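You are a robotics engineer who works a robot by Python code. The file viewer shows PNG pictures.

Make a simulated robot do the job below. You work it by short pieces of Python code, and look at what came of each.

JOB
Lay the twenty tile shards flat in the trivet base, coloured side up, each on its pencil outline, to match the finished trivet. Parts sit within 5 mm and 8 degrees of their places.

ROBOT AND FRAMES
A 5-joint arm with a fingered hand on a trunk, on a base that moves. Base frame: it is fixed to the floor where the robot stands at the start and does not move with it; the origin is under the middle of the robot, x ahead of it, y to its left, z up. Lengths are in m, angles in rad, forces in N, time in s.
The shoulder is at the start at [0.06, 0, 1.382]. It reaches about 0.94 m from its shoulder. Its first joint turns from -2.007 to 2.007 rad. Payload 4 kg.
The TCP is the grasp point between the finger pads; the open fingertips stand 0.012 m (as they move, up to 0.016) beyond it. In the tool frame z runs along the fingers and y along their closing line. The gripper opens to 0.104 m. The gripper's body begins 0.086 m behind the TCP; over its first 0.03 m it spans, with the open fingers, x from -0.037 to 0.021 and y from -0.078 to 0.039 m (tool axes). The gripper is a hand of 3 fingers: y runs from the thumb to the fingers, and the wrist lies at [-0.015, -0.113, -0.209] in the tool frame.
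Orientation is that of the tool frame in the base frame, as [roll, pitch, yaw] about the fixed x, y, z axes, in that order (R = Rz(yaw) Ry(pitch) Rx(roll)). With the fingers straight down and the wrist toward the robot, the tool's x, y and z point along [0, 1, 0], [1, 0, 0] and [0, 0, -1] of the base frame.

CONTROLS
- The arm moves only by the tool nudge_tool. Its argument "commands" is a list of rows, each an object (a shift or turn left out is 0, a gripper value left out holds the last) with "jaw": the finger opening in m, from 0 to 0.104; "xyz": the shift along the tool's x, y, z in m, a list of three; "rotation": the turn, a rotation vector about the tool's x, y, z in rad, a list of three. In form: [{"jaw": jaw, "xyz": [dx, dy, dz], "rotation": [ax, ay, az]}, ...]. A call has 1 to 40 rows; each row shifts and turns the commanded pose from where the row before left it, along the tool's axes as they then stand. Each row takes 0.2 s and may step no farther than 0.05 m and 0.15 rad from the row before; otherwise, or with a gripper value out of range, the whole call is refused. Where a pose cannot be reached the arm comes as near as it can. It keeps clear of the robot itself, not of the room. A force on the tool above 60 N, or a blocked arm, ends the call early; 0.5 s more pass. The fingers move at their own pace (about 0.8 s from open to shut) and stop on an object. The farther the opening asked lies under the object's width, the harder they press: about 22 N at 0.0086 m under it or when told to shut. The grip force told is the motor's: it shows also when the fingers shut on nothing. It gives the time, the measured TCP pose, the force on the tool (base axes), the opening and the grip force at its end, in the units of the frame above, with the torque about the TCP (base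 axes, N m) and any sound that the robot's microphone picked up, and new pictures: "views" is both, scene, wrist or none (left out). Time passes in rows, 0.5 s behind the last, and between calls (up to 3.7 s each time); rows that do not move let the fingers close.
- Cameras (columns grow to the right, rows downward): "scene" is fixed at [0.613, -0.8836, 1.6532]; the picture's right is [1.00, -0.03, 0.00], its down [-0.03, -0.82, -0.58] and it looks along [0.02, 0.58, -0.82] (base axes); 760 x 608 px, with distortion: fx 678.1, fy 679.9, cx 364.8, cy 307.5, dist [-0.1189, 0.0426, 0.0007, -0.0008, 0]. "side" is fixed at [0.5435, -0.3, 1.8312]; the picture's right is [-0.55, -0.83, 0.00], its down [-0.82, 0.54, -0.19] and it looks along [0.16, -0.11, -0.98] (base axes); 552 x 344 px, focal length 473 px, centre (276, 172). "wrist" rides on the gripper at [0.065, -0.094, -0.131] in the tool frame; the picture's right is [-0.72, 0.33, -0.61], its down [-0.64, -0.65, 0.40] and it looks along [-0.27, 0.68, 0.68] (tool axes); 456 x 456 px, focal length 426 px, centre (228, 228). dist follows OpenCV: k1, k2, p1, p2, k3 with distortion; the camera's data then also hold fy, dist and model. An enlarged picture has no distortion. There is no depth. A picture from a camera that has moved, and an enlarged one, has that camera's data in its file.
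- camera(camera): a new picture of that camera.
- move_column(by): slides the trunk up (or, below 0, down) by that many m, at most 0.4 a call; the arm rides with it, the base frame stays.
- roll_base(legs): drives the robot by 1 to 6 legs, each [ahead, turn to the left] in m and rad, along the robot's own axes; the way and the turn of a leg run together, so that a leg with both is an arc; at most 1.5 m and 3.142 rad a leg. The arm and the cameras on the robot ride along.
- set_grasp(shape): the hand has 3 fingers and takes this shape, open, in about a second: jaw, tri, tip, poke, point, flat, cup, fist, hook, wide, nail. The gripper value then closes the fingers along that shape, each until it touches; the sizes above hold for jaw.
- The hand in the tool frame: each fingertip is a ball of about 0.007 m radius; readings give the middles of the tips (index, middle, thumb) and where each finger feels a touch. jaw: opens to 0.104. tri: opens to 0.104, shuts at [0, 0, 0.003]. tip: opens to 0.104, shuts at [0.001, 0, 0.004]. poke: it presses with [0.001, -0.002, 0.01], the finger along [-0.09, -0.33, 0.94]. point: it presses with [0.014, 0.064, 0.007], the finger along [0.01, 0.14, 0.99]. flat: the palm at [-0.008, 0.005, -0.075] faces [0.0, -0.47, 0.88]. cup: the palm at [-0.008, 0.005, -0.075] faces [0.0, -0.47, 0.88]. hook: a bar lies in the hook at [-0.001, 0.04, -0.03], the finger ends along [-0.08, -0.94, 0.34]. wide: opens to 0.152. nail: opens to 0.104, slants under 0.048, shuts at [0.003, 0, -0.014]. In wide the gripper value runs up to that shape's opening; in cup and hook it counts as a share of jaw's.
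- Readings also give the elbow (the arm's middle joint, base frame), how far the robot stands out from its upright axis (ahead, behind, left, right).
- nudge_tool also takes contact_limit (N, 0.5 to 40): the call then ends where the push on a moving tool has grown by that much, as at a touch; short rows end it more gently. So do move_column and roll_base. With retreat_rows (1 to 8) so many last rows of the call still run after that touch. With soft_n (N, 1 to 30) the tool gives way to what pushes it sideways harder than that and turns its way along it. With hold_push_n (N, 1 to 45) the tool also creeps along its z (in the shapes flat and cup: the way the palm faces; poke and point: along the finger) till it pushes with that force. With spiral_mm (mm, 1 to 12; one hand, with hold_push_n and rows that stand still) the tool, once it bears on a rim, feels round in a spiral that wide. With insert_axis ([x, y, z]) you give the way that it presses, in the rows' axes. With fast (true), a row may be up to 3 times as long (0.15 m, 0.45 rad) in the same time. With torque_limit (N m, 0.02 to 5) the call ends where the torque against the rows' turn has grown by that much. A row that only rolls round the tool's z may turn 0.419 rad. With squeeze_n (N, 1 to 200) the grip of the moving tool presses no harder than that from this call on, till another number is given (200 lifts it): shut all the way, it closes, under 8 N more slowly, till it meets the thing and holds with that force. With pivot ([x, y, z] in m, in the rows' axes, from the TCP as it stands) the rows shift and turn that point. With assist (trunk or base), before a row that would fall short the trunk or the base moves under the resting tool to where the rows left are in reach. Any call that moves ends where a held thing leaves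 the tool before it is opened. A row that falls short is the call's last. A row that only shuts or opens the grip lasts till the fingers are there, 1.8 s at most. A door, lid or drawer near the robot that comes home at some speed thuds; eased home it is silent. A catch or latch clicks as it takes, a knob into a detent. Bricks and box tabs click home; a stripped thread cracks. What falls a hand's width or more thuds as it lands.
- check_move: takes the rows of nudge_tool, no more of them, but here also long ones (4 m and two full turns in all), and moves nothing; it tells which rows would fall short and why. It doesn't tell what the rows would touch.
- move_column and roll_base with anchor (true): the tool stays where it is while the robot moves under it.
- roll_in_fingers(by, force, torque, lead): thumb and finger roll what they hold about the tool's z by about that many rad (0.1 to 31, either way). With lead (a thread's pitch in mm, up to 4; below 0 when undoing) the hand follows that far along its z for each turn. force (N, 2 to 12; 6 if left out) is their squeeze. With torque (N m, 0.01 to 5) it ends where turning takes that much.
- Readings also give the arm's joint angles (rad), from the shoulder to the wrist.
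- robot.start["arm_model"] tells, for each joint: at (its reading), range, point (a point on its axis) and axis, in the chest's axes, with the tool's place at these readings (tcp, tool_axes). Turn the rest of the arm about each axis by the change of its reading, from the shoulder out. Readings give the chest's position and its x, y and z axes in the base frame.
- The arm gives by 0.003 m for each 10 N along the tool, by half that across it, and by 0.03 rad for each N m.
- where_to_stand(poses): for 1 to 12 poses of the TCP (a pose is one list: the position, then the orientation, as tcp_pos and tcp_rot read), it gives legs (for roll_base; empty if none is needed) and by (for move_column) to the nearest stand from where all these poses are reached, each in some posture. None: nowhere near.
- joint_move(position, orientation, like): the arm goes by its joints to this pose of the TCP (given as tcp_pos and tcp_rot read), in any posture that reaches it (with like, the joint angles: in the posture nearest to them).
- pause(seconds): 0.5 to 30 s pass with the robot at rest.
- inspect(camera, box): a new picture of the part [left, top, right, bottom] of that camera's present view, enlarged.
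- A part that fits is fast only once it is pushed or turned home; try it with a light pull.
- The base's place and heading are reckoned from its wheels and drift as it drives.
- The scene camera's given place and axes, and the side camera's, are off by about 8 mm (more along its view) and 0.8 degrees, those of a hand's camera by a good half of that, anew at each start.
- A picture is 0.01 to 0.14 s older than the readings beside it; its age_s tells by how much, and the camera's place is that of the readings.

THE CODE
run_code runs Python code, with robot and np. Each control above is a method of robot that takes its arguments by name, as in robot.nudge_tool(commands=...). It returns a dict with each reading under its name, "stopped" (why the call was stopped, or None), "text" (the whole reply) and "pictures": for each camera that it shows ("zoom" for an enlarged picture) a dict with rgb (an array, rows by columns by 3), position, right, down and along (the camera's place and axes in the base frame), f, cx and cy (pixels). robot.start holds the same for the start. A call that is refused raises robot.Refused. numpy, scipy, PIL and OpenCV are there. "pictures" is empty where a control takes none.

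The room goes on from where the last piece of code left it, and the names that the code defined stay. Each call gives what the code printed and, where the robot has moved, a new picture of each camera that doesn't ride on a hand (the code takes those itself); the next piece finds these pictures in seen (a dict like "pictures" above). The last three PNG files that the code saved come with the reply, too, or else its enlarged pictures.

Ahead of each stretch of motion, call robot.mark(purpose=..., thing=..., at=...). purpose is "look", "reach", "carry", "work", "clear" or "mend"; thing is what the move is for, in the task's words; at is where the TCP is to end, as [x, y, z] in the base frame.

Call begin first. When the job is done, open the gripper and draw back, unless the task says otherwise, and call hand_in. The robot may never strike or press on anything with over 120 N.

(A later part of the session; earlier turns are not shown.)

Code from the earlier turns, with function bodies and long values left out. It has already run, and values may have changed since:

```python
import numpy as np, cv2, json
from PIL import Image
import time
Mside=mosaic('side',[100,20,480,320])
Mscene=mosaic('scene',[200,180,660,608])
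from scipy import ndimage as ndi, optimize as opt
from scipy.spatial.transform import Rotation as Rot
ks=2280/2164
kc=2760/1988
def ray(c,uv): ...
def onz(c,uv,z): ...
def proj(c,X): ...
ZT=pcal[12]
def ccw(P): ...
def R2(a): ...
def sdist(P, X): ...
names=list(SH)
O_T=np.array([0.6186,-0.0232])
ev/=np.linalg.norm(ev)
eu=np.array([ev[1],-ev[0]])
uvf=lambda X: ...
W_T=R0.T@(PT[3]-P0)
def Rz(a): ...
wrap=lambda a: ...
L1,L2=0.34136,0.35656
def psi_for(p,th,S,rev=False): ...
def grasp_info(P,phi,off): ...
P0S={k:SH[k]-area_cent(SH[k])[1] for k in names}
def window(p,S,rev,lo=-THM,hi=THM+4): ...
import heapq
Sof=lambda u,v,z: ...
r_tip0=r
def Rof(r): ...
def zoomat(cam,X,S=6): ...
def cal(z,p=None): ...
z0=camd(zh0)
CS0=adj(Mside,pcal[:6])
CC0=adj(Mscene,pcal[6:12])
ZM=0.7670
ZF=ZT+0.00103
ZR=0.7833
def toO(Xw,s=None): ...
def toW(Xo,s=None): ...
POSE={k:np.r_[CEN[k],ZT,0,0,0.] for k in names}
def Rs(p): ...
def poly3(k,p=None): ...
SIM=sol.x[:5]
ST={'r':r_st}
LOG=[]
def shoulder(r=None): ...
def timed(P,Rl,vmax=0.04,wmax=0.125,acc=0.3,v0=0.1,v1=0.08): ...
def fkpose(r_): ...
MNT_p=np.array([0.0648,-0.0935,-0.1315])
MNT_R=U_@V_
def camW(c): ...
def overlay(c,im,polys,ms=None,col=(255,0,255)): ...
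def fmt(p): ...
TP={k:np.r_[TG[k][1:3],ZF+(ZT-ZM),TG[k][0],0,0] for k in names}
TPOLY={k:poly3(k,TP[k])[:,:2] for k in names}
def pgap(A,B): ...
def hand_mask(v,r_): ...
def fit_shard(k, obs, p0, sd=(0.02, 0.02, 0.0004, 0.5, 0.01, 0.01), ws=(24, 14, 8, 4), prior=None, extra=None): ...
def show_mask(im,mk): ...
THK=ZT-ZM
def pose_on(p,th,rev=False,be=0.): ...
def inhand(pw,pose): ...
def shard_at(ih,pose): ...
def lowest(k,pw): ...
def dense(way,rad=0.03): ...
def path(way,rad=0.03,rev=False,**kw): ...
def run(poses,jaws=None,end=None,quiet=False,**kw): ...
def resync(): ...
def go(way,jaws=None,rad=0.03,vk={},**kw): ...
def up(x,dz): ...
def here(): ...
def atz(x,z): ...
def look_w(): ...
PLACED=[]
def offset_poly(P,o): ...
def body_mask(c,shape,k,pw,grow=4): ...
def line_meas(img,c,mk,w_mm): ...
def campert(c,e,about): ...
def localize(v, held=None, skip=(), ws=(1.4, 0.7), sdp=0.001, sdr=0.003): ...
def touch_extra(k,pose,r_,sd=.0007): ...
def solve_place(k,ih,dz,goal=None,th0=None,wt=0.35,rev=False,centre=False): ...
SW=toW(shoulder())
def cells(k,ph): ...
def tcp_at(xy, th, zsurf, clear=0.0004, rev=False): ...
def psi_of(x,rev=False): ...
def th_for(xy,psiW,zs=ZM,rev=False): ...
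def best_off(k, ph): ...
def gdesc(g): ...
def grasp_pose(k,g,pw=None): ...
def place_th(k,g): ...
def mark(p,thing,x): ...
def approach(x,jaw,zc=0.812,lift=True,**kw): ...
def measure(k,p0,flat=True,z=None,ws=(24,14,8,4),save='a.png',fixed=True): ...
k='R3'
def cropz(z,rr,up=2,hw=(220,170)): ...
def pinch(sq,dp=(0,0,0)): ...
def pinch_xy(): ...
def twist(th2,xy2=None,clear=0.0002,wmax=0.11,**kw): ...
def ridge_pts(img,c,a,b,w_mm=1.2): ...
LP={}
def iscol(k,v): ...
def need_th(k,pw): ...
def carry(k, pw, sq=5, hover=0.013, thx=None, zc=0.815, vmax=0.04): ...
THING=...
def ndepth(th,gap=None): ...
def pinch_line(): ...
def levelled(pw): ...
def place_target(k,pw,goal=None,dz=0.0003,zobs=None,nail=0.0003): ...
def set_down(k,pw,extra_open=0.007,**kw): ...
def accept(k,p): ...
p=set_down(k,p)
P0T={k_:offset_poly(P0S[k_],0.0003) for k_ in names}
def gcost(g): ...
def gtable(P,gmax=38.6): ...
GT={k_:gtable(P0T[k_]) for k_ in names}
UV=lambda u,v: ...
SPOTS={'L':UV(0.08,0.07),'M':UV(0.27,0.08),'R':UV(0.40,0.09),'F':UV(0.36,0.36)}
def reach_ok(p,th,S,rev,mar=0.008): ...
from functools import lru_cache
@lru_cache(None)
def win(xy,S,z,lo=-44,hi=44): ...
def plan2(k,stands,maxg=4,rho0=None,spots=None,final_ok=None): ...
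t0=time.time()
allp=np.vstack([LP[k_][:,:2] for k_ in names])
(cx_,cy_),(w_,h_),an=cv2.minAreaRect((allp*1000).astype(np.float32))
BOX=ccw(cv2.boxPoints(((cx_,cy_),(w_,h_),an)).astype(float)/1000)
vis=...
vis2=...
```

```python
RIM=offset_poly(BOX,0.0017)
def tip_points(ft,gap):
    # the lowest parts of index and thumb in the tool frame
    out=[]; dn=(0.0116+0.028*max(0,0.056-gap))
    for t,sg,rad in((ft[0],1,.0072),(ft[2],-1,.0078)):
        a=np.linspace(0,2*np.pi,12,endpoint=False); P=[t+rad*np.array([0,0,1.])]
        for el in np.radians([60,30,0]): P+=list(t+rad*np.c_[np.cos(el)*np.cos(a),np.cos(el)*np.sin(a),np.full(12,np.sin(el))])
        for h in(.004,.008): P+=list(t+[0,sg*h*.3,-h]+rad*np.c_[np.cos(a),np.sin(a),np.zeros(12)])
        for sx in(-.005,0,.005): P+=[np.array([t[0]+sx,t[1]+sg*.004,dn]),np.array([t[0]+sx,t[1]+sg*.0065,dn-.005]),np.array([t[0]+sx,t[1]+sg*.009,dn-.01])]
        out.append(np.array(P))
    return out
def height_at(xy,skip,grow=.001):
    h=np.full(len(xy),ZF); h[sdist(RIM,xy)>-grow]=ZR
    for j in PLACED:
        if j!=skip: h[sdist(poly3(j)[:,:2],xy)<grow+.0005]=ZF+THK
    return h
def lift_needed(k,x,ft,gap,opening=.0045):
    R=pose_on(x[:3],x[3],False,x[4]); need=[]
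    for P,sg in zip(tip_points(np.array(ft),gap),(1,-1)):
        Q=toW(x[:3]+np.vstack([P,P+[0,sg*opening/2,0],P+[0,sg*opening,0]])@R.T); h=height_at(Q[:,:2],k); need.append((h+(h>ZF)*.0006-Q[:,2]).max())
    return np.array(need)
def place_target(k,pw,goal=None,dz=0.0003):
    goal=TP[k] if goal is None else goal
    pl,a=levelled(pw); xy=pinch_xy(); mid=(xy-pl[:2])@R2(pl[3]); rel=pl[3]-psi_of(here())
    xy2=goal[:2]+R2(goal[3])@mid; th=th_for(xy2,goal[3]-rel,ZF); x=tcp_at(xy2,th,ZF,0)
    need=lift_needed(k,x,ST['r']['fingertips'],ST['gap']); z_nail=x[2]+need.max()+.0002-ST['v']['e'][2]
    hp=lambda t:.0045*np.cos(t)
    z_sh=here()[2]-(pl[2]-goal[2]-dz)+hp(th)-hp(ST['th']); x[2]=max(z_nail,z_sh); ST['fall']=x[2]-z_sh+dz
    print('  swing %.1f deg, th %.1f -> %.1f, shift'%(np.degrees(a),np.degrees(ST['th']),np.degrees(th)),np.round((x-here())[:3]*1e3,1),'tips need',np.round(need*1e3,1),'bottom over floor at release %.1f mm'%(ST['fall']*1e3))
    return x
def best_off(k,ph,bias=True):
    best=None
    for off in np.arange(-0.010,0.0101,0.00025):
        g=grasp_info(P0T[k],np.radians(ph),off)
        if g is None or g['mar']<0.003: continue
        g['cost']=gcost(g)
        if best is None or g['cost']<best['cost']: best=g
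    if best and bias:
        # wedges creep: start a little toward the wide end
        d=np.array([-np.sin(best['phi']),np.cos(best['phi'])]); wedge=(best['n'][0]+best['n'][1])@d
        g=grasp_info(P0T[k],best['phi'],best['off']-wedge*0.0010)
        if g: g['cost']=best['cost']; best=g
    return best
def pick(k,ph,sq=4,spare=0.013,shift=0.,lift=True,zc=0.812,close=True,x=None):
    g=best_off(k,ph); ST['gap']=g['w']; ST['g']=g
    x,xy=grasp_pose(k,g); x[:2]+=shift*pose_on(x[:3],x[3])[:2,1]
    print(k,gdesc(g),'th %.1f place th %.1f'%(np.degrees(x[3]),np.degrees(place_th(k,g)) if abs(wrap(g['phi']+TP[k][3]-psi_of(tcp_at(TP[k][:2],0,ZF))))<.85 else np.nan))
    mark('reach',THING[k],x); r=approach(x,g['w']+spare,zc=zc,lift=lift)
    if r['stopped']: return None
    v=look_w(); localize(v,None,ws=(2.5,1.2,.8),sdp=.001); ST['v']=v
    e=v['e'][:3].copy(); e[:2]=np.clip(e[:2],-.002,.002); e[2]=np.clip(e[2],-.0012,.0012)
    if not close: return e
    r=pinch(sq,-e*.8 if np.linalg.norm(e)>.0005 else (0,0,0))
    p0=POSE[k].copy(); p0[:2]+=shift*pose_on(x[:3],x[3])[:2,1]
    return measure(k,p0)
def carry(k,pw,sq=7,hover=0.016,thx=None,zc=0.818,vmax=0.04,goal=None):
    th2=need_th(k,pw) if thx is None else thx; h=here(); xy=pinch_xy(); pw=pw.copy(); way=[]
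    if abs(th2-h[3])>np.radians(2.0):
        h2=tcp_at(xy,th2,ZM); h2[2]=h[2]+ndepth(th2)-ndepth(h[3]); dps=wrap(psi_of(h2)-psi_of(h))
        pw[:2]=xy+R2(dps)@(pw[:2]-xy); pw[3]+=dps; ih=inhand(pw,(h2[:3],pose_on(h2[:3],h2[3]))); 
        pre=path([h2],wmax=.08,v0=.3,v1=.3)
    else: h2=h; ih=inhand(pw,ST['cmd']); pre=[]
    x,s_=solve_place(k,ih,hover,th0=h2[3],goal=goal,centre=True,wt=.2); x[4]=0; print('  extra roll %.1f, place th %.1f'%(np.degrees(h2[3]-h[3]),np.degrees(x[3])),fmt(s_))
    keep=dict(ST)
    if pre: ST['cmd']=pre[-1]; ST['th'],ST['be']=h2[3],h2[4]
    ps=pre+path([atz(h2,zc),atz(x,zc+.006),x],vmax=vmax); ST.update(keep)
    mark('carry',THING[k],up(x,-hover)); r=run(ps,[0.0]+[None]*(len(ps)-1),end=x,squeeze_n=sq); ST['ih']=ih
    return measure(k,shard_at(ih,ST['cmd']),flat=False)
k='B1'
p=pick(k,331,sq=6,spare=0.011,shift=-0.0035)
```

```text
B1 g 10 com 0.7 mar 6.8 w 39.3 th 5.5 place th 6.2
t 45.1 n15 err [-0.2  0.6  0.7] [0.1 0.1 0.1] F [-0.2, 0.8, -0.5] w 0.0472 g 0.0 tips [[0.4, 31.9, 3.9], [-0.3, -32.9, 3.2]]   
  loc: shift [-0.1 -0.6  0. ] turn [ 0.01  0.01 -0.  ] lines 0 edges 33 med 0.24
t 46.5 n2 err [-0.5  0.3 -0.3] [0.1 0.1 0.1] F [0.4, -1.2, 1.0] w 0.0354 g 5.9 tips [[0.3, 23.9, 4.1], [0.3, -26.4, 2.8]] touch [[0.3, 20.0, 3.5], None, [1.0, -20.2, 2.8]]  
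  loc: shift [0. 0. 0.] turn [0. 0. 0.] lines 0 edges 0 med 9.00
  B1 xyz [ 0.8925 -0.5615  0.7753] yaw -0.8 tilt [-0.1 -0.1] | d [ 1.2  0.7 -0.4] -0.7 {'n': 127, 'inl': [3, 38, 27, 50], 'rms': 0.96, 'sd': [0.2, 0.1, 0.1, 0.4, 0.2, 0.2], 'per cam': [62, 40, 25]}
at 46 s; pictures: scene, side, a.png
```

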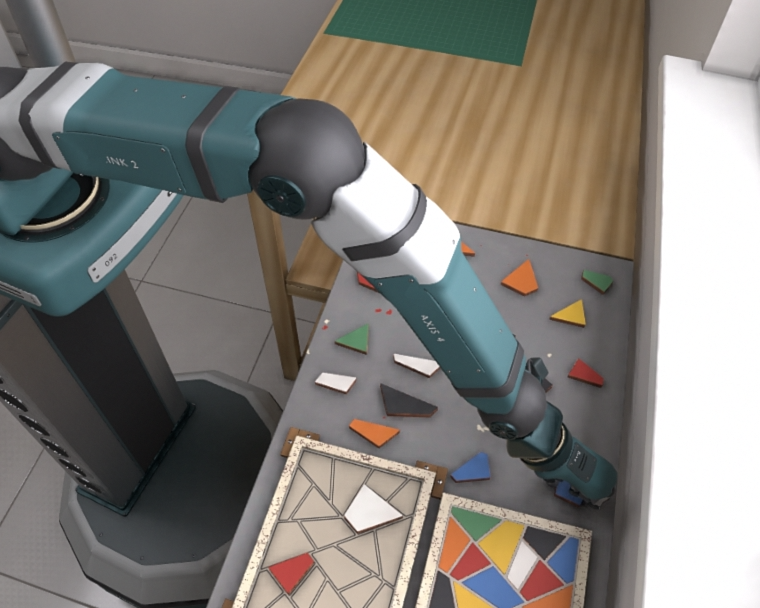

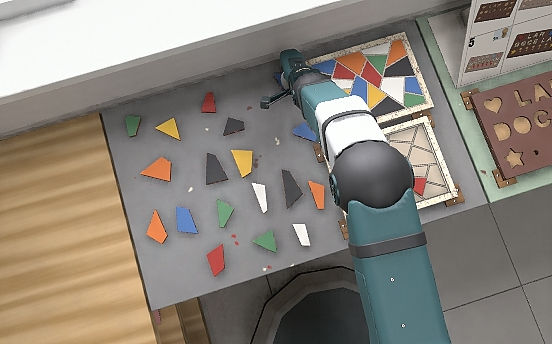

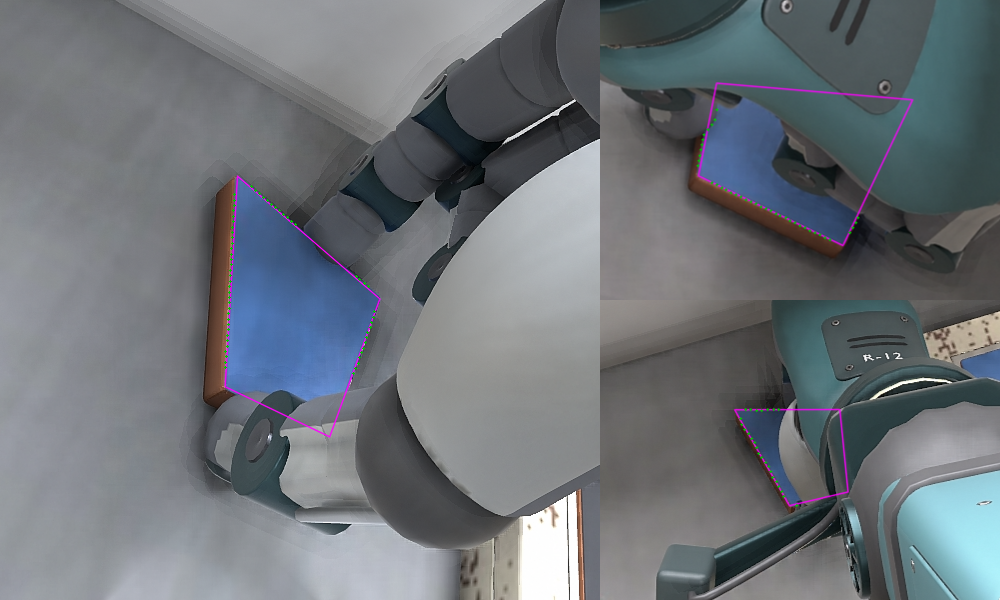

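```python
p=carry(k,p); x=place_target(k,p)
```

```text
extra roll 0.0, place th 5.6 xyz [ 0.6376 -0.5478  0.8016] yaw -11.5 tilt [-0.  -0.1]
t 49.4 n12 err [0.6 0.2 0. ] [-0.1 -0.1  0.1] F [-0.2, -1.2, -0.8] w 0.0363 g 7.3 tips [[0.3, 23.9, 4.1], [0.3, -26.4, 2.8]] touch [[1.6, 19.0, 3.8], None, [0.9, -20.2, 3.3]]  
  loc: shift [ 0.2 -0.7  0.1] turn [-0.04 -0.06  0.13] lines 103 edges 57 med 0.29
  B1 xyz [ 0.6377 -0.5477  0.8029] yaw -10.8 tilt [-1.7 -1.2] | d [0.2 0.1 1.3] 0.7 {'n': 103, 'inl': [1, 20, 25, 53], 'rms': 0.48, 'sd': [0.2, 0.2, 0.3, 0.6, 0.6, 1.1], 'per cam': [64, 6, 33]}
  swing 0.5 deg, th 5.6 -> 6.1, shift [ -0.2  -0.  -10.7] tips need [-0.  6.] bottom over floor at release 6.7 mm
at 49 s; pictures: scene, side, a.png
```

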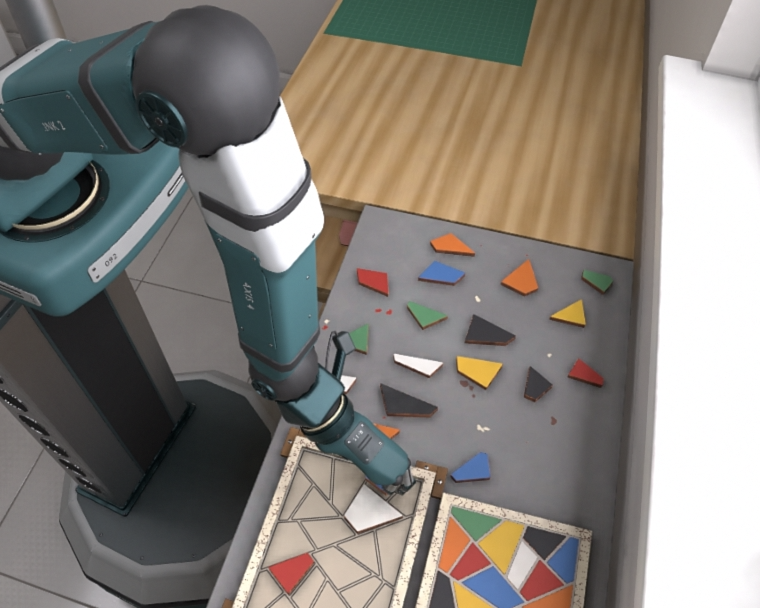

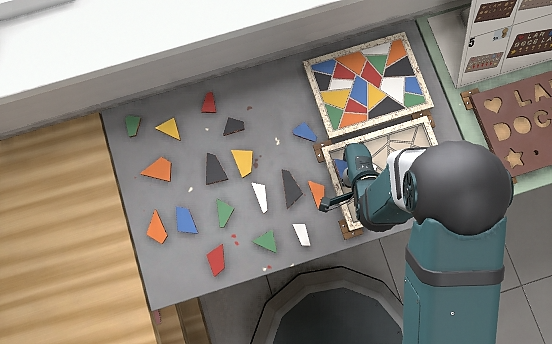

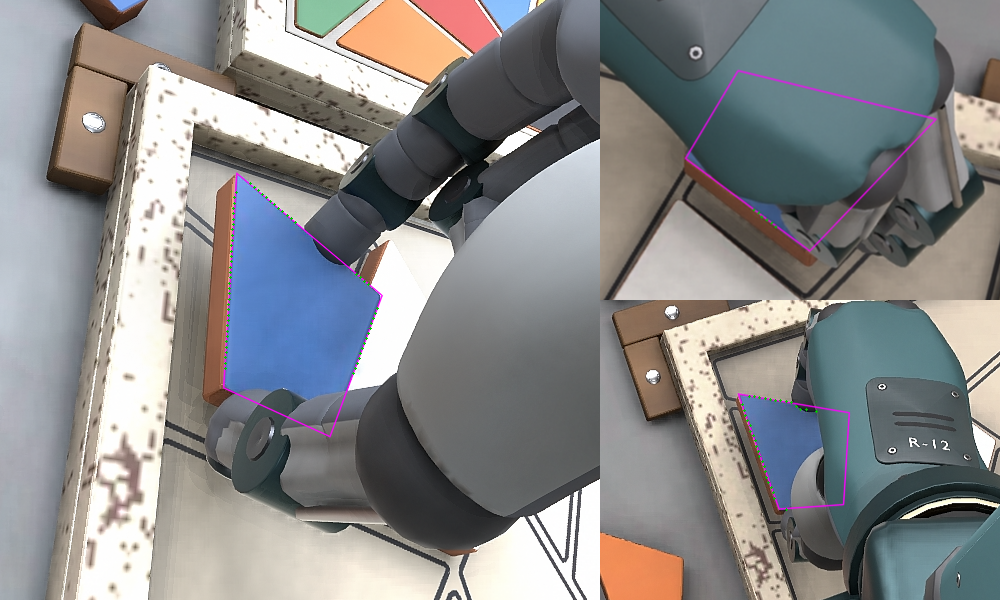

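```python
def inward(k,d=0.0005):
    g=TP[k].copy(); e_=np.roll(RIM,-1,0)-RIM; n=np.c_[e_[:,1],-e_[:,0]]/np.linalg.norm(e_,axis=1)[:,None]
    for a,nn in zip(RIM,n):
        if ((TPOLY[k]-a)@nn).max()>-.004: g[:2]-=nn*d
    return g
p=set_down(k,p,goal=inward(k))
```

```text
swing 0.5 deg, th 5.6 -> 6.0, shift [ -0.3  -0.5 -10.6] tips need [-0.  6.] bottom over floor at release 6.7 mm
t 50.5 n4 err [ 0.6 -0.5 -1. ] [0.  0.3 0. ] F [-0.6, -0.2, -0.5] w 0.0363 g 7.3 tips [[0.3, 23.9, 4.1], [0.3, -26.4, 2.8]] touch [[0.3, 19.5, 3.9], None, [0.8, -21.0, 3.1]]  
t 51.8 n1 err [ 0.6 -0.6 -0.9] [0.  0.3 0. ] F [-0.9, 0.5, 0.3] w 0.0461 g 0.0 tips [[-0.1, 28.7, 4.1], [-0.6, -29.7, 3.1]]   {'mean force': [-0.06, 0.07, -0.11]}
  loc: shift [-0.5 -0.4 -0.3] turn [-0.02  0.    0.16] lines 96 edges 73 med 0.31
  B1 xyz [ 0.6363 -0.5492  0.7856] yaw -12.3 tilt [-0.1 -0. ] | d [-1.3 -1.4 -0. ] -0.8 {'n': 128, 'inl': [2, 29, 38, 52], 'rms': 0.76, 'sd': [0.1, 0.1, 0.2, 0.3, 0.2, 0.2], 'per cam': [77, 17, 34]}
at 52 s; pictures: scene, side, a.png
```

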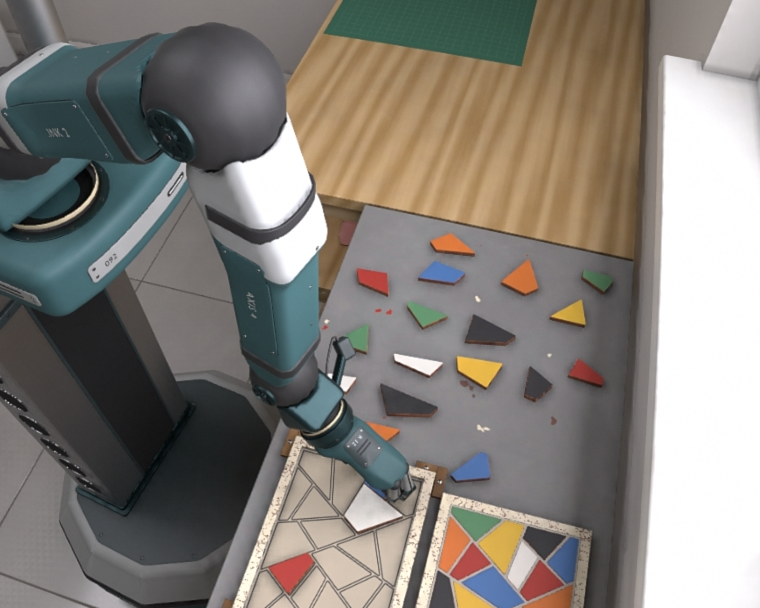

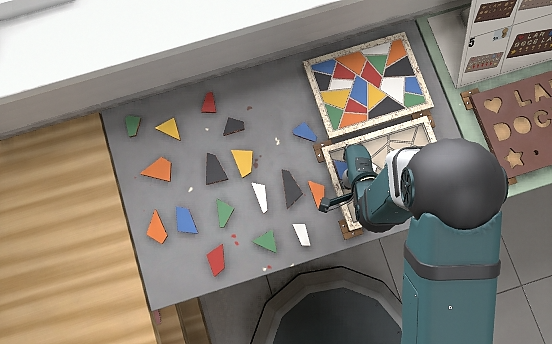

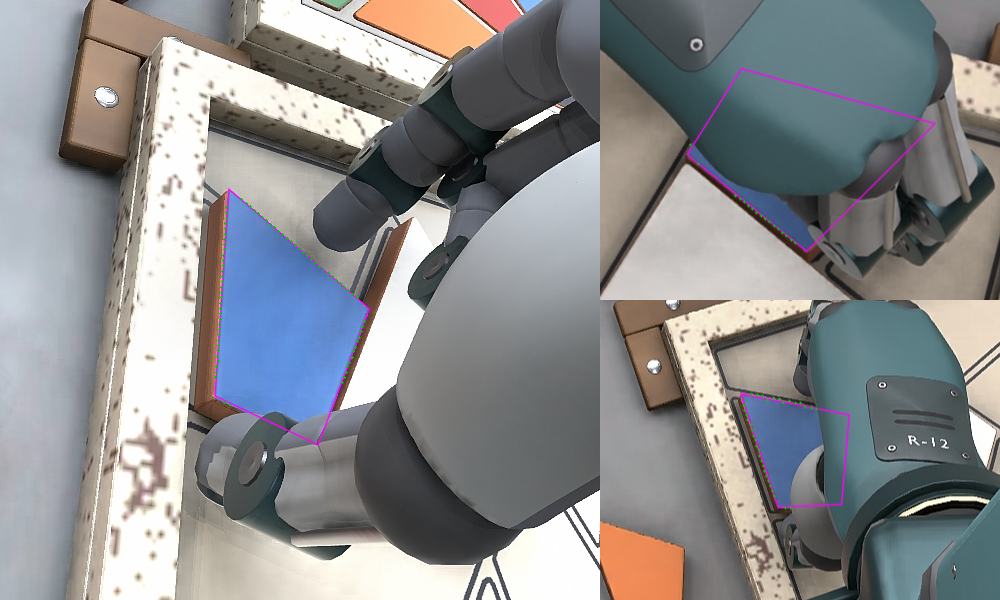

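```python
accept(k,p)
c0_=cal(z0); Rt=Rof(r_tip0); pt_=np.array(r_tip0['tcp_pos'])
for nm,uv,xp in(('mPIP',(476,404),-.021),('mDIP',(374,407),-.019),('iPIP',(515,342),-.003),('iDIP',(555,416),-.006),('tIP',(180,410),-.009),('mMCP',(441,228),-.016)):
    d=Rt.T@ray(c0_,np.array(uv)-[5.5,-23])[0]; o=Rt.T@(c0_['position']-pt_); print(nm,np.round((o+d*(xp-o[0])/d[0])*1e3,1))
def sph(c,rad,n=40):
    i=np.arange(n)+.5; ph=np.arccos(1-2*i/n); t=np.pi*(1+5**.5)*i; return np.array(c)+rad*np.c_[np.cos(t)*np.sin(ph),np.sin(t)*np.sin(ph),np.cos(ph)]
def cyl(c,rad,hl):
    a=np.linspace(0,2*np.pi,12,endpoint=False); return np.vstack([np.array(c)+np.c_[np.full(12,s_*hl),rad*np.cos(a),rad*np.sin(a)] for s_ in(-1,0,1)])
```

```text
B1 placed, off [-1.3 -1.4] mm -0.8 deg 3
mPIP [-21.   36.2 -31.6]
mDIP [-19.    7.3 -29.6]
iPIP [ -3.   46.2 -38.4]
iDIP [ -6.   53.6 -15.8]
tIP [ -9.  -50.2 -22. ]
mMCP [-16.   36.7 -84.1]
at 52 s; pictures: none, as the robot has not moved
```

```python
FIN=ccw(onz(CS0,np.array([(1306,677),(1153,238),(1734,67),(1902,492)])*ks,ZR)[:,:2]); BASEO=offset_poly(BOX,.0155)
CLEAT=[ccw(onz(CS0,np.array(q_)*ks,ZM+.009)[:,:2]) for q_ in([(1211,714),(1313,683),(1340,780),(1246,812)],[(1357,1147),(1465,1115),(1499,1217),(1394,1250)])]
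def ft_for(gap): return np.array([[0,gap/2+.007,.004],[-.009,-.004,-.05],[0,-gap/2-.008,.003]])
def hand_pts(gap):
    ft=ft_for(gap); a,b=tip_points(ft,gap); yi=ft[0,1]
    return dict(index=a,thumb=b,iDIP=cyl([.002,yi+.004,-.016],.008,.009),iPIP=cyl([.006,.027+yi*.45,-.038],.010,.009),tIP=cyl([0,ft[2,1]-.003,-.02],.009,.009),
      mPIP=cyl([-.012,.038,-.031],.010,.009),mDIP=cyl([-.010,.008,-.030],.008,.009),cam=sph(MNT_p-MNT_R[2]*.01,.032),wrist=sph(W_T,.055),palm=np.vstack([sph([-.015,.03,-.09],.02),sph([-.02,-.06,-.12],.025)]))
def obstacles(skip):
    return [(j,poly3(j)[:,:2],POSE[j][2]) for j in names if j!=skip]+[('fin',FIN,ZR),('base',BASEO,ZR)]+[('cleat',c_,ZM+.009) for c_ in CLEAT]
def clearance(k,xs,gap,polys=()):
    best={}; H=hand_pts(gap); OB=obstacles(k)
    def note(key,d):
        if d<best.get(key,1): best[key]=d
    for x in xs:
        R=pose_on(x[:3],x[3],False,x[4])
        for nm,P in H.items():
            Q=toW(x[:3]+P@R.T); uv=uvf(Q); note((nm,'wall'),.4765-uv[:,1].max())
            if nm not in('index','thumb'): note((nm,'mat'),(Q[:,2]-ZM).min())
            note((nm,'wood'),np.maximum(uv[:,0]-.0,Q[:,2]-ZM-.004).min())
            for j,B,z in OB: note((nm,j),np.maximum(sdist(B,Q[:,:2]),Q[:,2]-z).min())
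    for P in polys:
        uv=uvf(P); note(('shard','wall'),.4765-uv[:,1].max()); note(('shard','edge'),uv[:,1].min()+.01); note(('shard','wood'),uv[:,0].min())
        for j,B,z in OB: note(('shard',j),pgap(P,B))
    return [(a,round(b*1e3,1)) for a,b in sorted(best.items(),key=lambda t:t[1])[:3]]
def twist_xs(xy,xy2,th1,th2,n=80): return np.array([tcp_at(xy+(xy2-xy)*t,th1+(th2-th1)*t,ZM,0.0003) for t in np.linspace(0,1,n)])
def sim_twist(k,ph,th2=None,duv=(0,0),pw=None,spare=.013):
    pw=POSE[k] if pw is None else pw; g=best_off(k,ph); ST['gap']=g['w']; x,xy=grasp_pose(k,g,pw)
    th2=place_th(k,g) if th2 is None else np.radians(th2); xy2=xy+duv[0]*eu+duv[1]*ev
    xs=twist_xs(xy,xy2,x[3],th2,12); ps=[]
    for t,a in zip(np.linspace(0,1,12),xs):
        d=wrap(psi_of(a)-psi_of(x)); q=pw.copy(); q[:2]=xy+(xy2-xy)*t+R2(d)@(pw[:2]-xy); q[3]+=d; ps.append(q)
    print(k,ph,gdesc(g),'th %.0f->%.0f yaw %.0f->%.0f'%(*np.degrees([x[3],th2,pw[3],q[3]]),),'reach',all(reach_ok(a[:3],a[3],shoulder(),0,.004) for a in xs),'open',clearance(k,[x],g['w']+spare),'sweep',clearance(k,xs,g['w'],[poly3(k,a)[:,:2] for a in ps]))
    return q
def at_place(k,ph):
    g=best_off(k,ph); ST['gap']=g['w']; th=place_th(k,g); x=tcp_at(TP[k][:2]+R2(TP[k][3])@g['mid'],th,ZF,0)
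    print('   place',k,ph,gdesc(g),'th %.0f'%np.degrees(th),'lift',np.round(lift_needed(k,x,ft_for(g['w']-.003),g['w'])*1e3,1),'reach',reach_ok(x[:3],th,shoulder(),0,.004))
k='R1'
for duv in((0,0),(-.015,-.008),(-.025,-.01)):
    q=sim_twist(k,321,-42,duv); q2=sim_twist(k,234,pw=q)
at_place(k,234)
```

```text
R1 321 g 11 com 2.6 mar 5.7 w 48.5 th 28->-42 yaw -0->78 reach True open [(('iPIP', 'wall'), np.float64(6.8)), (('iDIP', 'wall'), np.float64(8.1)), (('index', 'wall'), np.float64(9.8))] sweep [(('palm', 'wall'), np.float64(2.6)), (('mPIP', 'wall'), np.float64(2.9)), (('iPIP', 'wall'), np.float64(2.9))]
R1 234 g 14 com 0.4 mar 20.2 w 25.1 th 39->4 yaw 78->115 reach True open [(('iDIP', 'mat'), np.float64(15.1)), (('tIP', 'mat'), np.float64(16.2)), (('mPIP', 'mat'), np.float64(16.4))] sweep [(('palm', 'wall'), np.float64(2.2)), (('mPIP', 'wall'), np.float64(3.3)), (('iPIP', 'wall'), np.float64(7.2))]
R1 321 g 11 com 2.6 mar 5.7 w 48.5 th 28->-42 yaw -0->80 reach True open [(('iPIP', 'wall'), np.float64(6.8)), (('iDIP', 'wall'), np.float64(8.1)), (('index', 'wall'), np.float64(9.8))] sweep [(('iPIP', 'wall'), np.float64(4.6)), (('palm', 'wall'), np.float64(5.4)), (('mPIP', 'wall'), np.float64(6.3))]
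R1 234 g 14 com 0.4 mar 20.2 w 25.1 th 39->4 yaw 80->116 reach True open [(('iDIP', 'mat'), np.float64(15.1)), (('tIP', 'mat'), np.float64(16.2)), (('mPIP', 'mat'), np.float64(16.4))] sweep [(('palm', 'wall'), np.float64(9.7)), (('mPIP', 'wall'), np.float64(10.8)), (('iDIP', 'mat'), np.float64(15.0))]
R1 321 g 11 com 2.6 mar 5.7 w 48.5 th 28->-42 yaw -0->80 reach True open [(('iPIP', 'wall'), np.float64(6.8)), (('iDIP', 'wall'), np.float64(8.1)), (('index', 'wall'), np.float64(9.8))] sweep [(('iPIP', 'wall'), np.float64(5.0)), (('palm', 'wall'), np.float64(6.1)), (('mPIP', 'wall'), np.float64(7.0))]
R1 234 g 14 com 0.4 mar 20.2 w 25.1 th 39->4 yaw 80->117 reach True open [(('iDIP', 'mat'), np.float64(15.1)), (('tIP', 'mat'), np.float64(16.2)), (('mPIP', 'mat'), np.float64(16.4))] sweep [(('palm', 'wall'), np.float64(11.4)), (('mPIP', 'wall'), np.float64(12.5)), (('iDIP', 'mat'), np.float64(15.0))]
   place R1 234 g 14 com 0.4 mar 20.2 w 25.1 th 4 lift [0. 0.] reach True
at 52 s; pictures: none, as the robot has not moved
```

```python
def do_twist(k,pw,th2,duv=(0,0),sq=None,wmax=0.12):
    xy=pinch_xy(); xy2=xy+duv[0]*eu+duv[1]*ev; h=here(); psi1=psi_of(h)
    X=twist_xs(xy,xy2,h[3],th2); X[:,2]+=np.clip(h[2]-X[0,2],-.001,.001)*np.linspace(1,.5,80)
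    X+=(h-X[0])*np.clip(1-np.arange(80)/15,0,1)[:,None]
    Rl=[pose_on(a[:3],a[3],False,a[4]) for a in X]; Rl[0]=ST['cmd'][1]
    ps=timed(X[:,:3],Rl,vmax=.02,wmax=wmax); mark('work',THING[k],X[-1])
    r=run(ps,None if sq is None else [0.0]+[None]*(len(ps)-1),end=X[-1],**({} if sq is None else dict(squeeze_n=sq)))
    d=wrap(psi_of(here())-psi1); pe=pw.copy(); pe[3]+=d; pe[:2]=xy2+R2(d)@(pw[:2]-xy); print('  hand turned %.1f'%np.degrees(d))
    return measure(k,pe,flat=False,ws=(36,24,14,8,4))
p=pick(k,321,sq=4,spare=.011,shift=-.001)
if p is not None and ST['r']['gripper_force']>2: p=do_twist(k,p,np.radians(-42),(-.015,-.015))
```

```text
R1 g 11 com 2.6 mar 5.7 w 48.5 th 28.0 place th nan
t 55.1 n14 err [-0.6  1.2 -0.3] [ 0.1 -0.2 -0.3] F [0.9, -0.1, 0.0] w 0.0566 g 0.0 tips [[-0.4, 36.6, 4.0], [0.3, -37.9, 3.2]]   
  loc: shift [-1.1  0.1 -1.2] turn [0.   0.   0.01] lines 0 edges 31 med 1.55
t 56.4 n2 err [-0.7 -0.6  1.3] [ 0.1 -0.2 -0.3] F [0.2, -0.5, 0.6] w 0.0457 g 3.7 tips [[0.0, 29.1, 3.5], [0.6, -30.9, 2.2]] touch [[-2.7, 24.8, 4.9], None, [-1.1, -24.9, 5.0]]  
  loc: shift [0. 0. 0.] turn [0. 0. 0.] lines 0 edges 0 med 9.00
  R1 xyz [ 0.9465 -0.3824  0.7758] yaw -0.7 tilt [-0. -0.] | d [ 2.7 -0.8  0. ] -0.4 {'n': 82, 'inl': [3, 27, 0, 40], 'rms': 0.93, 'sd': [0.3, 0.2, 0.3, 0.3, 0.2, 0.2], 'per cam': [56, 0, 26]}
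t 60.9 n20 err [-0.2  1.5 -0.7] [ 0.2  0.1 -0.1] F [-0.1, 0.2, 1.4] w 0.0428 g 4.3 tips [[0.5, 28.4, 3.3], [-0.9, -29.7, 3.2]] touch [[0.3, 23.1, 6.6], None, [1.5, -24.2, 5.1]]  
  hand turned 80.0
  loc: shift [0.6 0.9 0.4] turn [ 0.04  0.04 -0.06] lines 0 edges 55 med 0.47
  R1 xyz [ 0.9409 -0.3687  0.7758] yaw 75.0 tilt [ 0.7 -0.4] | d [ 1.4 -2.4 -0. ] -4.3 {'n': 162, 'inl': [17, 47, 8, 60], 'rms': 1.06, 'sd': [0.2, 0.1, 0.1, 0.4, 0.6, 0.3], 'per cam': [50, 64, 48]}
at 61 s; pictures: scene, side, a.png
```

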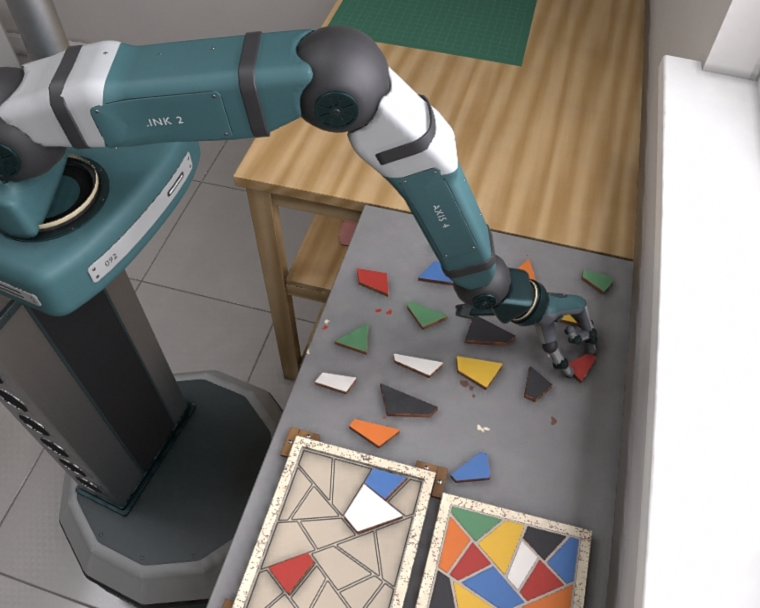

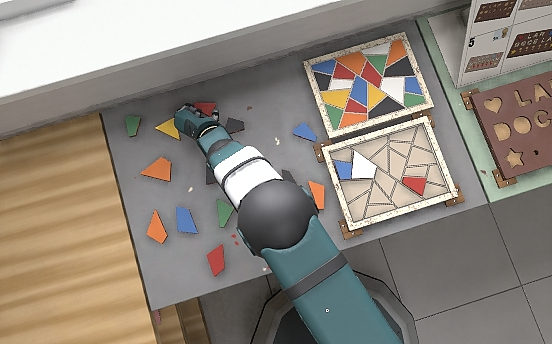

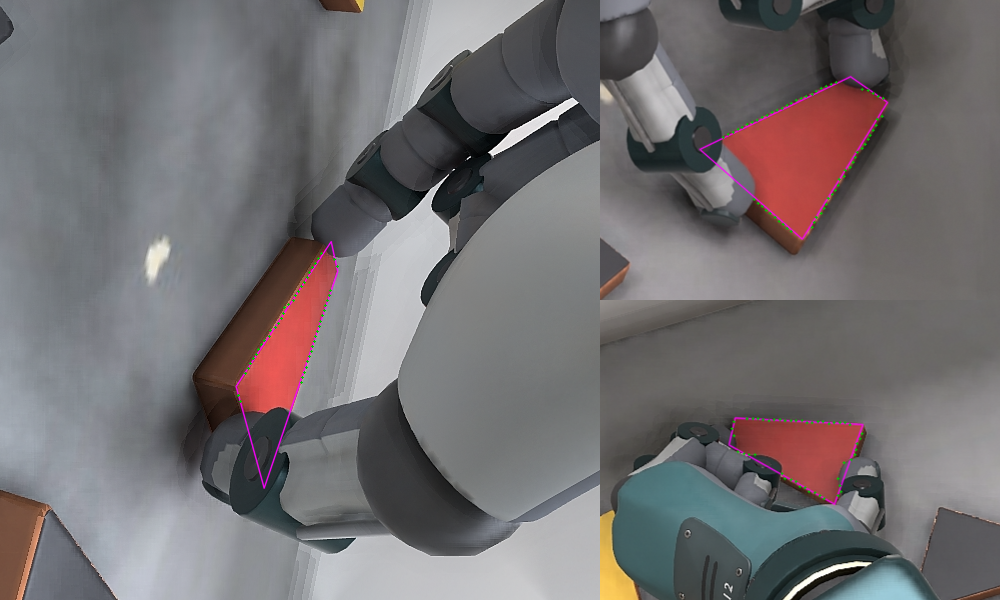

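```python
def let_go(k,pw,extra=0.009):
    ft=np.array(ST['r']['fingertips']); gap=ft[0,1]-ft[2,1]-.0115
    p,R=ST['cmd']; mark('clear',THING[k],p); run([(p+[0,0,.0006],R),(p+[0,0,.0006],R)],jaws=[gap+extra,None])
    q=pw.copy(); q[2]=ZT; q[4:]=0; q=measure(k,q,save=None); q[2]=ZT; q[4:]=0; POSE[k]=q; return q
def approach(x,jaw,zc=0.812,lift=True,rad=0.03,**kw):
    h=here()
    if lift=='hop': z=max(h[2],x[2])+0.019; way=[atz(h,z),atz(x,z),x]; rad=0.008; kw=dict(wmax=.14,vmax=.02)
    else: way=([atz(h,zc)] if lift else [])+[atz(x,zc-.008),x]
    ps=path(way,rad,**kw); js=[None]*len(ps)
    i0=next((i for i,(p,_) in enumerate(ps) if p[2]>h[2]+.014),0); js[min(i0+1,len(ps)-1)]=jaw
    return run(ps,js,end=x)
def final_th(k,pw,lag=0.07):
    t=need_th(k,pw); return t+(t-ST['th'])*lag
q=let_go(k,p); sim_twist(k,234,duv=(0,-.005))
p=pick(k,234,sq=4,lift='hop')
if p is not None and ST['r']['gripper_force']>2: p=do_twist(k,p,final_th(k,p),(0,-.005)); print(np.degrees([need_th(k,p),ST['th']]))
```

```text
t 62.1 n2 err [-0.2  1.7 -1.6] [ 0.3  0.2 -0.1] F [0.6, 0.3, 0.2] w 0.0555 g 0.1 tips [[0.0, 33.8, 4.0], [-0.1, -35.6, 3.6]]   
  loc: shift [ 0.3  1.1 -0.3] turn [ 0.01  0.05 -0.05] lines 0 edges 55 med 0.66
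  R1 xyz [ 0.9406 -0.3691  0.776 ] yaw 74.4 tilt [ 0.  -0.1] | d [-0.3 -0.4  0.2] -0.7 {'n': 187, 'inl': [35, 53, 10, 44], 'rms': 0.96, 'sd': [0.1, 0.1, 0.1, 0.4, 0.2, 0.2], 'per cam': [58, 79, 50]}
R1 234 g 14 com 0.4 mar 20.2 w 25.1 th 49->4 yaw 74->116 reach True open [(('mPIP', 'mat'), np.float64(10.4)), (('iDIP', 'mat'), np.float64(12.4)), (('mDIP', 'mat'), np.float64(12.5))] sweep [(('mPIP', 'mat'), np.float64(10.3)), (('iDIP', 'mat'), np.float64(12.3)), (('mDIP', 'mat'), np.float64(12.4))]
R1 g 14 com 0.4 mar 20.2 w 25.1 th 48.9 place th 3.8
t 66.9 n22 err [-0.5  1.1 -0.4] [ 0.1 -0.1  0.1] F [-0.6, -0.2, 0.1] w 0.0386 g 0.0 tips [[-0.4, 25.5, 3.6], [-0.2, -27.0, 3.1]]   
  loc: shift [-0.4  0.4 -0.8] turn [ 0.03  0.   -0.04] lines 0 edges 55 med 0.58
t 68.6 n2 err [-0.3  1.3  0.8] [ 0.1 -0.1  0.1] F [-0.1, 0.1, 0.7] w 0.0231 g 3.2 tips [[0.4, 18.3, 3.9], [0.4, -18.1, 2.3]] touch [[-1.3, 13.2, 3.9], None, [-1.6, -12.9, 2.6]]  
  loc: shift [-0.6  0.9 -0.5] turn [-0.02  0.01  0.03] lines 0 edges 25 med 0.14
  R1 xyz [ 0.9412 -0.3693  0.7757] yaw 75.1 tilt [-0. -0.] | d [ 0.5 -0.1 -0. ] 0.7 {'n': 137, 'inl': [16, 46, 11, 38], 'rms': 0.85, 'sd': [0.1, 0.1, 0.2, 0.4, 0.2, 0.2], 'per cam': [45, 36, 56]}
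t 71.8 n14 err [-0.6  0.8  1.1] [ 0.  -0.1 -0.1] F [0.2, -0.4, 2.4] w 0.0231 g 3.8 tips [[0.4, 18.3, 3.9], [1.8, -16.6, 3.3]] touch [[-1.1, 12.9, 4.9], None, [-0.1, -12.1, 4.2]]  
  hand turned 45.5
  loc: shift [-0.   0.5 -0. ] turn [-0.01  0.    0.01] lines 0 edges 27 med 0.09
  R1 xyz [ 0.938  -0.3702  0.7753] yaw 116.1 tilt [-0.  -2.2] | d [ 1.  -2.  -0.4] -4.5 {'n': 105, 'inl': [24, 29, 9, 30], 'rms': 0.75, 'sd': [0.1, 0.1, 0.2, 0.4, 0.5, 0.8], 'per cam': [44, 58, 3]}
[1.36356359 1.23036813]
at 72 s; pictures: scene, side, a.png
```

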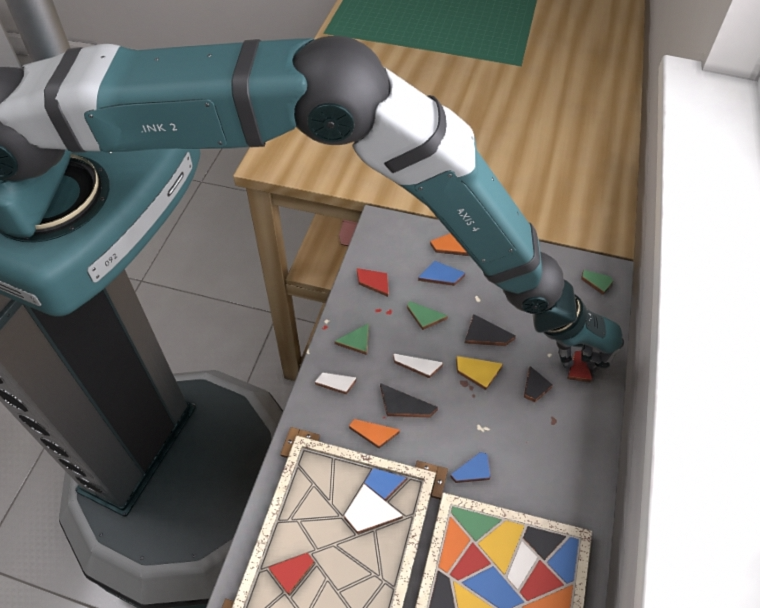

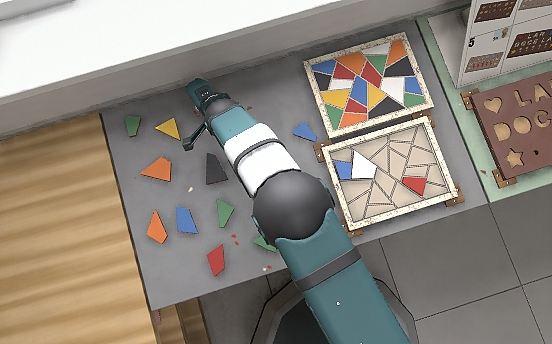

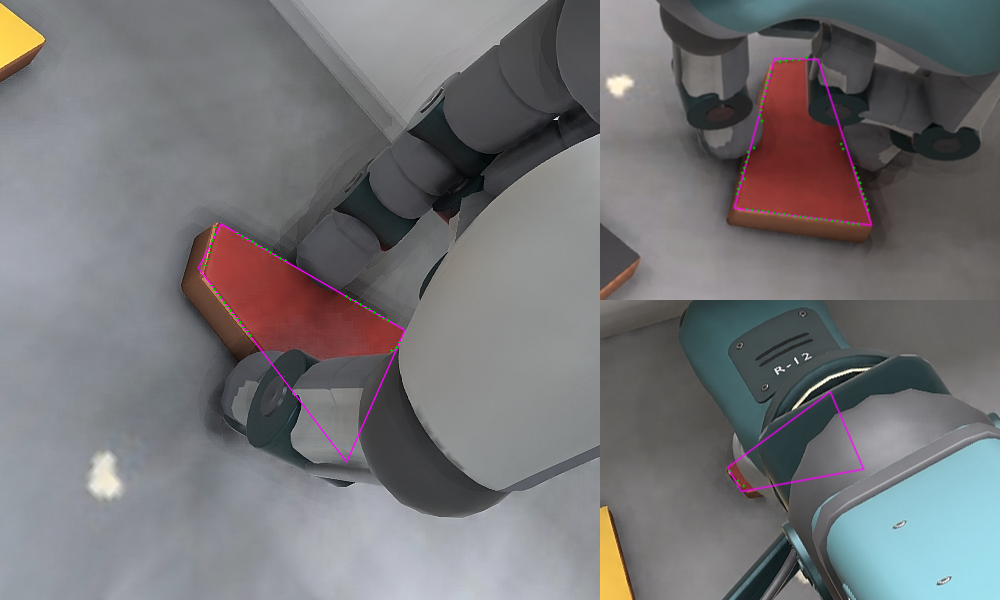

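```python
p[2]=ZT; p[4:]=0
p=carry(k,p,sq=8,hover=.012); x=place_target(k,p)
```

```text
extra roll 0.0, place th 1.4 xyz [ 0.6049 -0.6906  0.7976] yaw 73.2 tilt [ 0.1 -0.1]
t 72.9 n17 err [323.1 325.1   2.6] [-0.2 -0.1 42.9] F [1.0, -0.5, 0.5] w 0.0141 g 5.4 tips [[1.1, 8.8, 2.1], [0.9, -8.0, 1.1]]  stopped in row 4: the held thing left the tool; the commanded pose is now the measured one 
  loc: shift [-0.6 -0.2 -0.4] turn [-0.02  0.01  0.03] lines 0 edges 20 med 0.10
  R1 xyz [ 0.9359 -0.3706  0.8013] yaw 116.0 tilt [-0.  -0.2] | d [0. 0. 0.] 0.0 {'n': 0, 'inl': [0, 0, 0, 0], 'rms': 9, 'sd': [10.0, 10.0, 2.0, 17.2, 6.9, 6.9], 'per cam': [0, 0, 0]}
  swing -0.0 deg, th 1.2 -> 1.3, shift [-324.5 -325.1  -15.4] tips need [-0. -0.] bottom over floor at release 0.3 mm
at 73 s; pictures: scene, side, a.png
```

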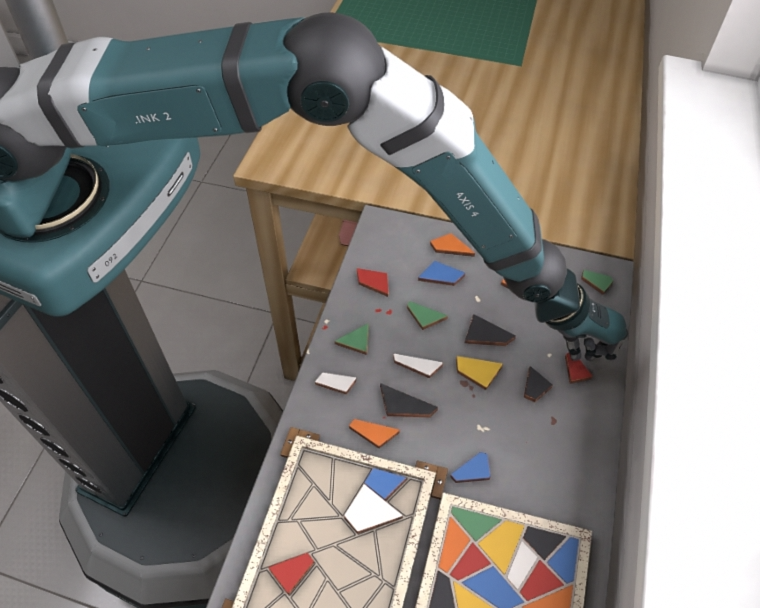

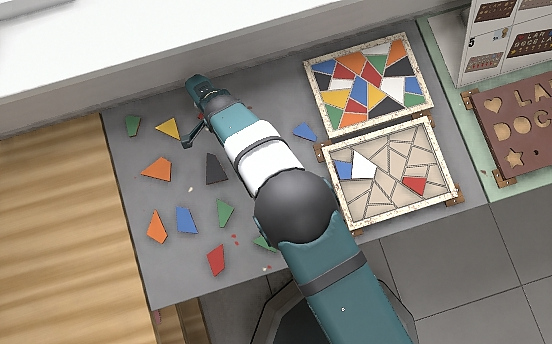

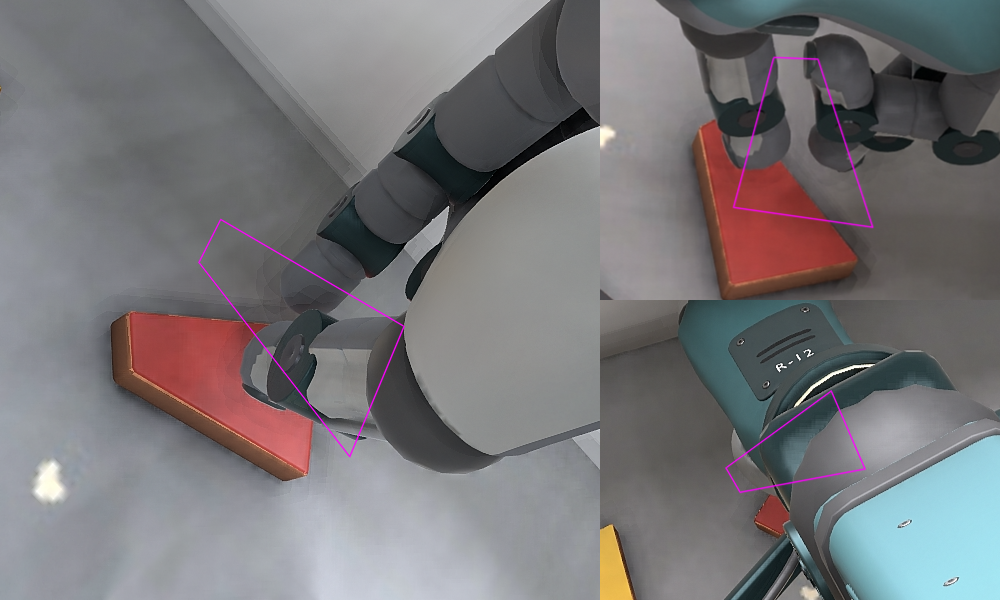

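```python
def find(k,guess,z=None,use_wrist=True,rad=.055):
    z=ZT if z is None else z; obs=[]; pts=[]
    if use_wrist: v=look_w(); localize(v,None,skip=(k,)); obs.append((v['c2'],v['rgb'],v['mk'])); ST['v']=v
    for cam in('scene','side'):
        z_=zoomat(cam,np.r_[guess[:2],z],S=5); obs.append((cal(z_),z_['rgb'],None))
    gx=np.arange(-rad,rad,.001); G=np.array([(a,b) for a in gx for b in gx if a*a+b*b<rad*rad])+guess[:2]
    for j in names:
        if j!=k: G=G[sdist(poly3(j)[:,:2],G)>.001]
    hit=np.zeros(len(G),bool)
    for c,im,mk in obs:
        uv=proj(c,np.c_[G,np.full(len(G),z)]).round().astype(int); ok=(uv.min(1)>=0)&(uv[:,0]<im.shape[1])&(uv[:,1]<im.shape[0]); u=uv[ok]
        h=iscol(k,im[u[:,1],u[:,0]]); 
        if mk is not None: h&=~mk[u[:,1],u[:,0]]
        hit[np.where(ok)[0][h]]=True
    Q=G[hit]; best=None
    for a in guess[3]+np.radians(np.arange(-60,61,15)):
        s=opt.least_squares(lambda q:np.maximum(sdist(P0S[k],(Q-q[:2])@R2(q[2])),0)*1e3,[*Q.mean(0),a],loss='soft_l1',x_scale=[.01,.01,.3])
        if best is None or s.cost<best.cost: best=s
    p0=np.r_[best.x[:2],z,best.x[2],0,0]
    p,ms,inf=fit_shard(k,obs,p0,sd=(.02,.02,.0003,.5,.004,.004),ws=(14,8,4)); print(' found',k,fmt(p),inf,len(Q))
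    def crop(im,c):
        uv=proj(c,p[:3])[0]; return cv2.warpAffine(im,np.array([[1,0,200-uv[0]],[0,1,200-uv[1]]]),(400,400))
    Image.fromarray(np.hstack([crop(overlay(c,im,[poly3(k,p)],[m]),c) for (c,im,_),m in zip(obs,ms)])).save('a.png')
    p[2]=z; p[4:]=0; return p
q=find(k,np.array([.938,-.372,ZT,np.radians(98),0,0])); POSE[k]=q
for ph in(232,234,236): sim_twist(k,ph)
```

```text
loc: shift [-0.6 -0.2 -0.4] turn [-0.02  0.02  0.03] lines 0 edges 20 med 0.13
 found R1 xyz [ 0.9328 -0.3717  0.7756] yaw 138.3 tilt [ 0.  -0.1] {'n': 128, 'inl': [16, 40, 8, 52], 'rms': 0.95, 'sd': [0.1, 0.1, 0.2, 0.3, 0.2, 0.2]} 1137
R1 232 g 17 com 0.6 mar 19.5 w 25.3 th -11->5 yaw 138->116 reach True open [(('thumb', 'K1'), np.float64(19.2)), (('iDIP', 'mat'), np.float64(19.4)), (('tIP', 'K1'), np.float64(19.8))] sweep [(('iDIP', 'mat'), np.float64(19.3)), (('palm', 'wall'), np.float64(21.7)), (('mPIP', 'wall'), np.float64(22.2))]
R1 234 g 14 com 0.4 mar 20.2 w 25.1 th -12->4 yaw 138->116 reach True open [(('thumb', 'K1'), np.float64(18.8)), (('iDIP', 'mat'), np.float64(19.1)), (('tIP', 'K1'), np.float64(19.7))] sweep [(('iDIP', 'mat'), np.float64(19.0)), (('palm', 'wall'), np.float64(22.0)), (('tIP', 'mat'), np.float64(22.4))]
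R1 236 g 16 com 0.6 mar 19.2 w 25.2 th -14->2 yaw 138->116 reach True open [(('thumb', 'K1'), np.float64(18.0)), (('iDIP', 'mat'), np.float64(18.8)), (('tIP', 'K1'), np.float64(19.2))] sweep [(('iDIP', 'mat'), np.float64(18.7)), (('palm', 'wall'), np.float64(22.0)), (('tIP', 'mat'), np.float64(22.1))]
at 73 s; pictures: a.png
```

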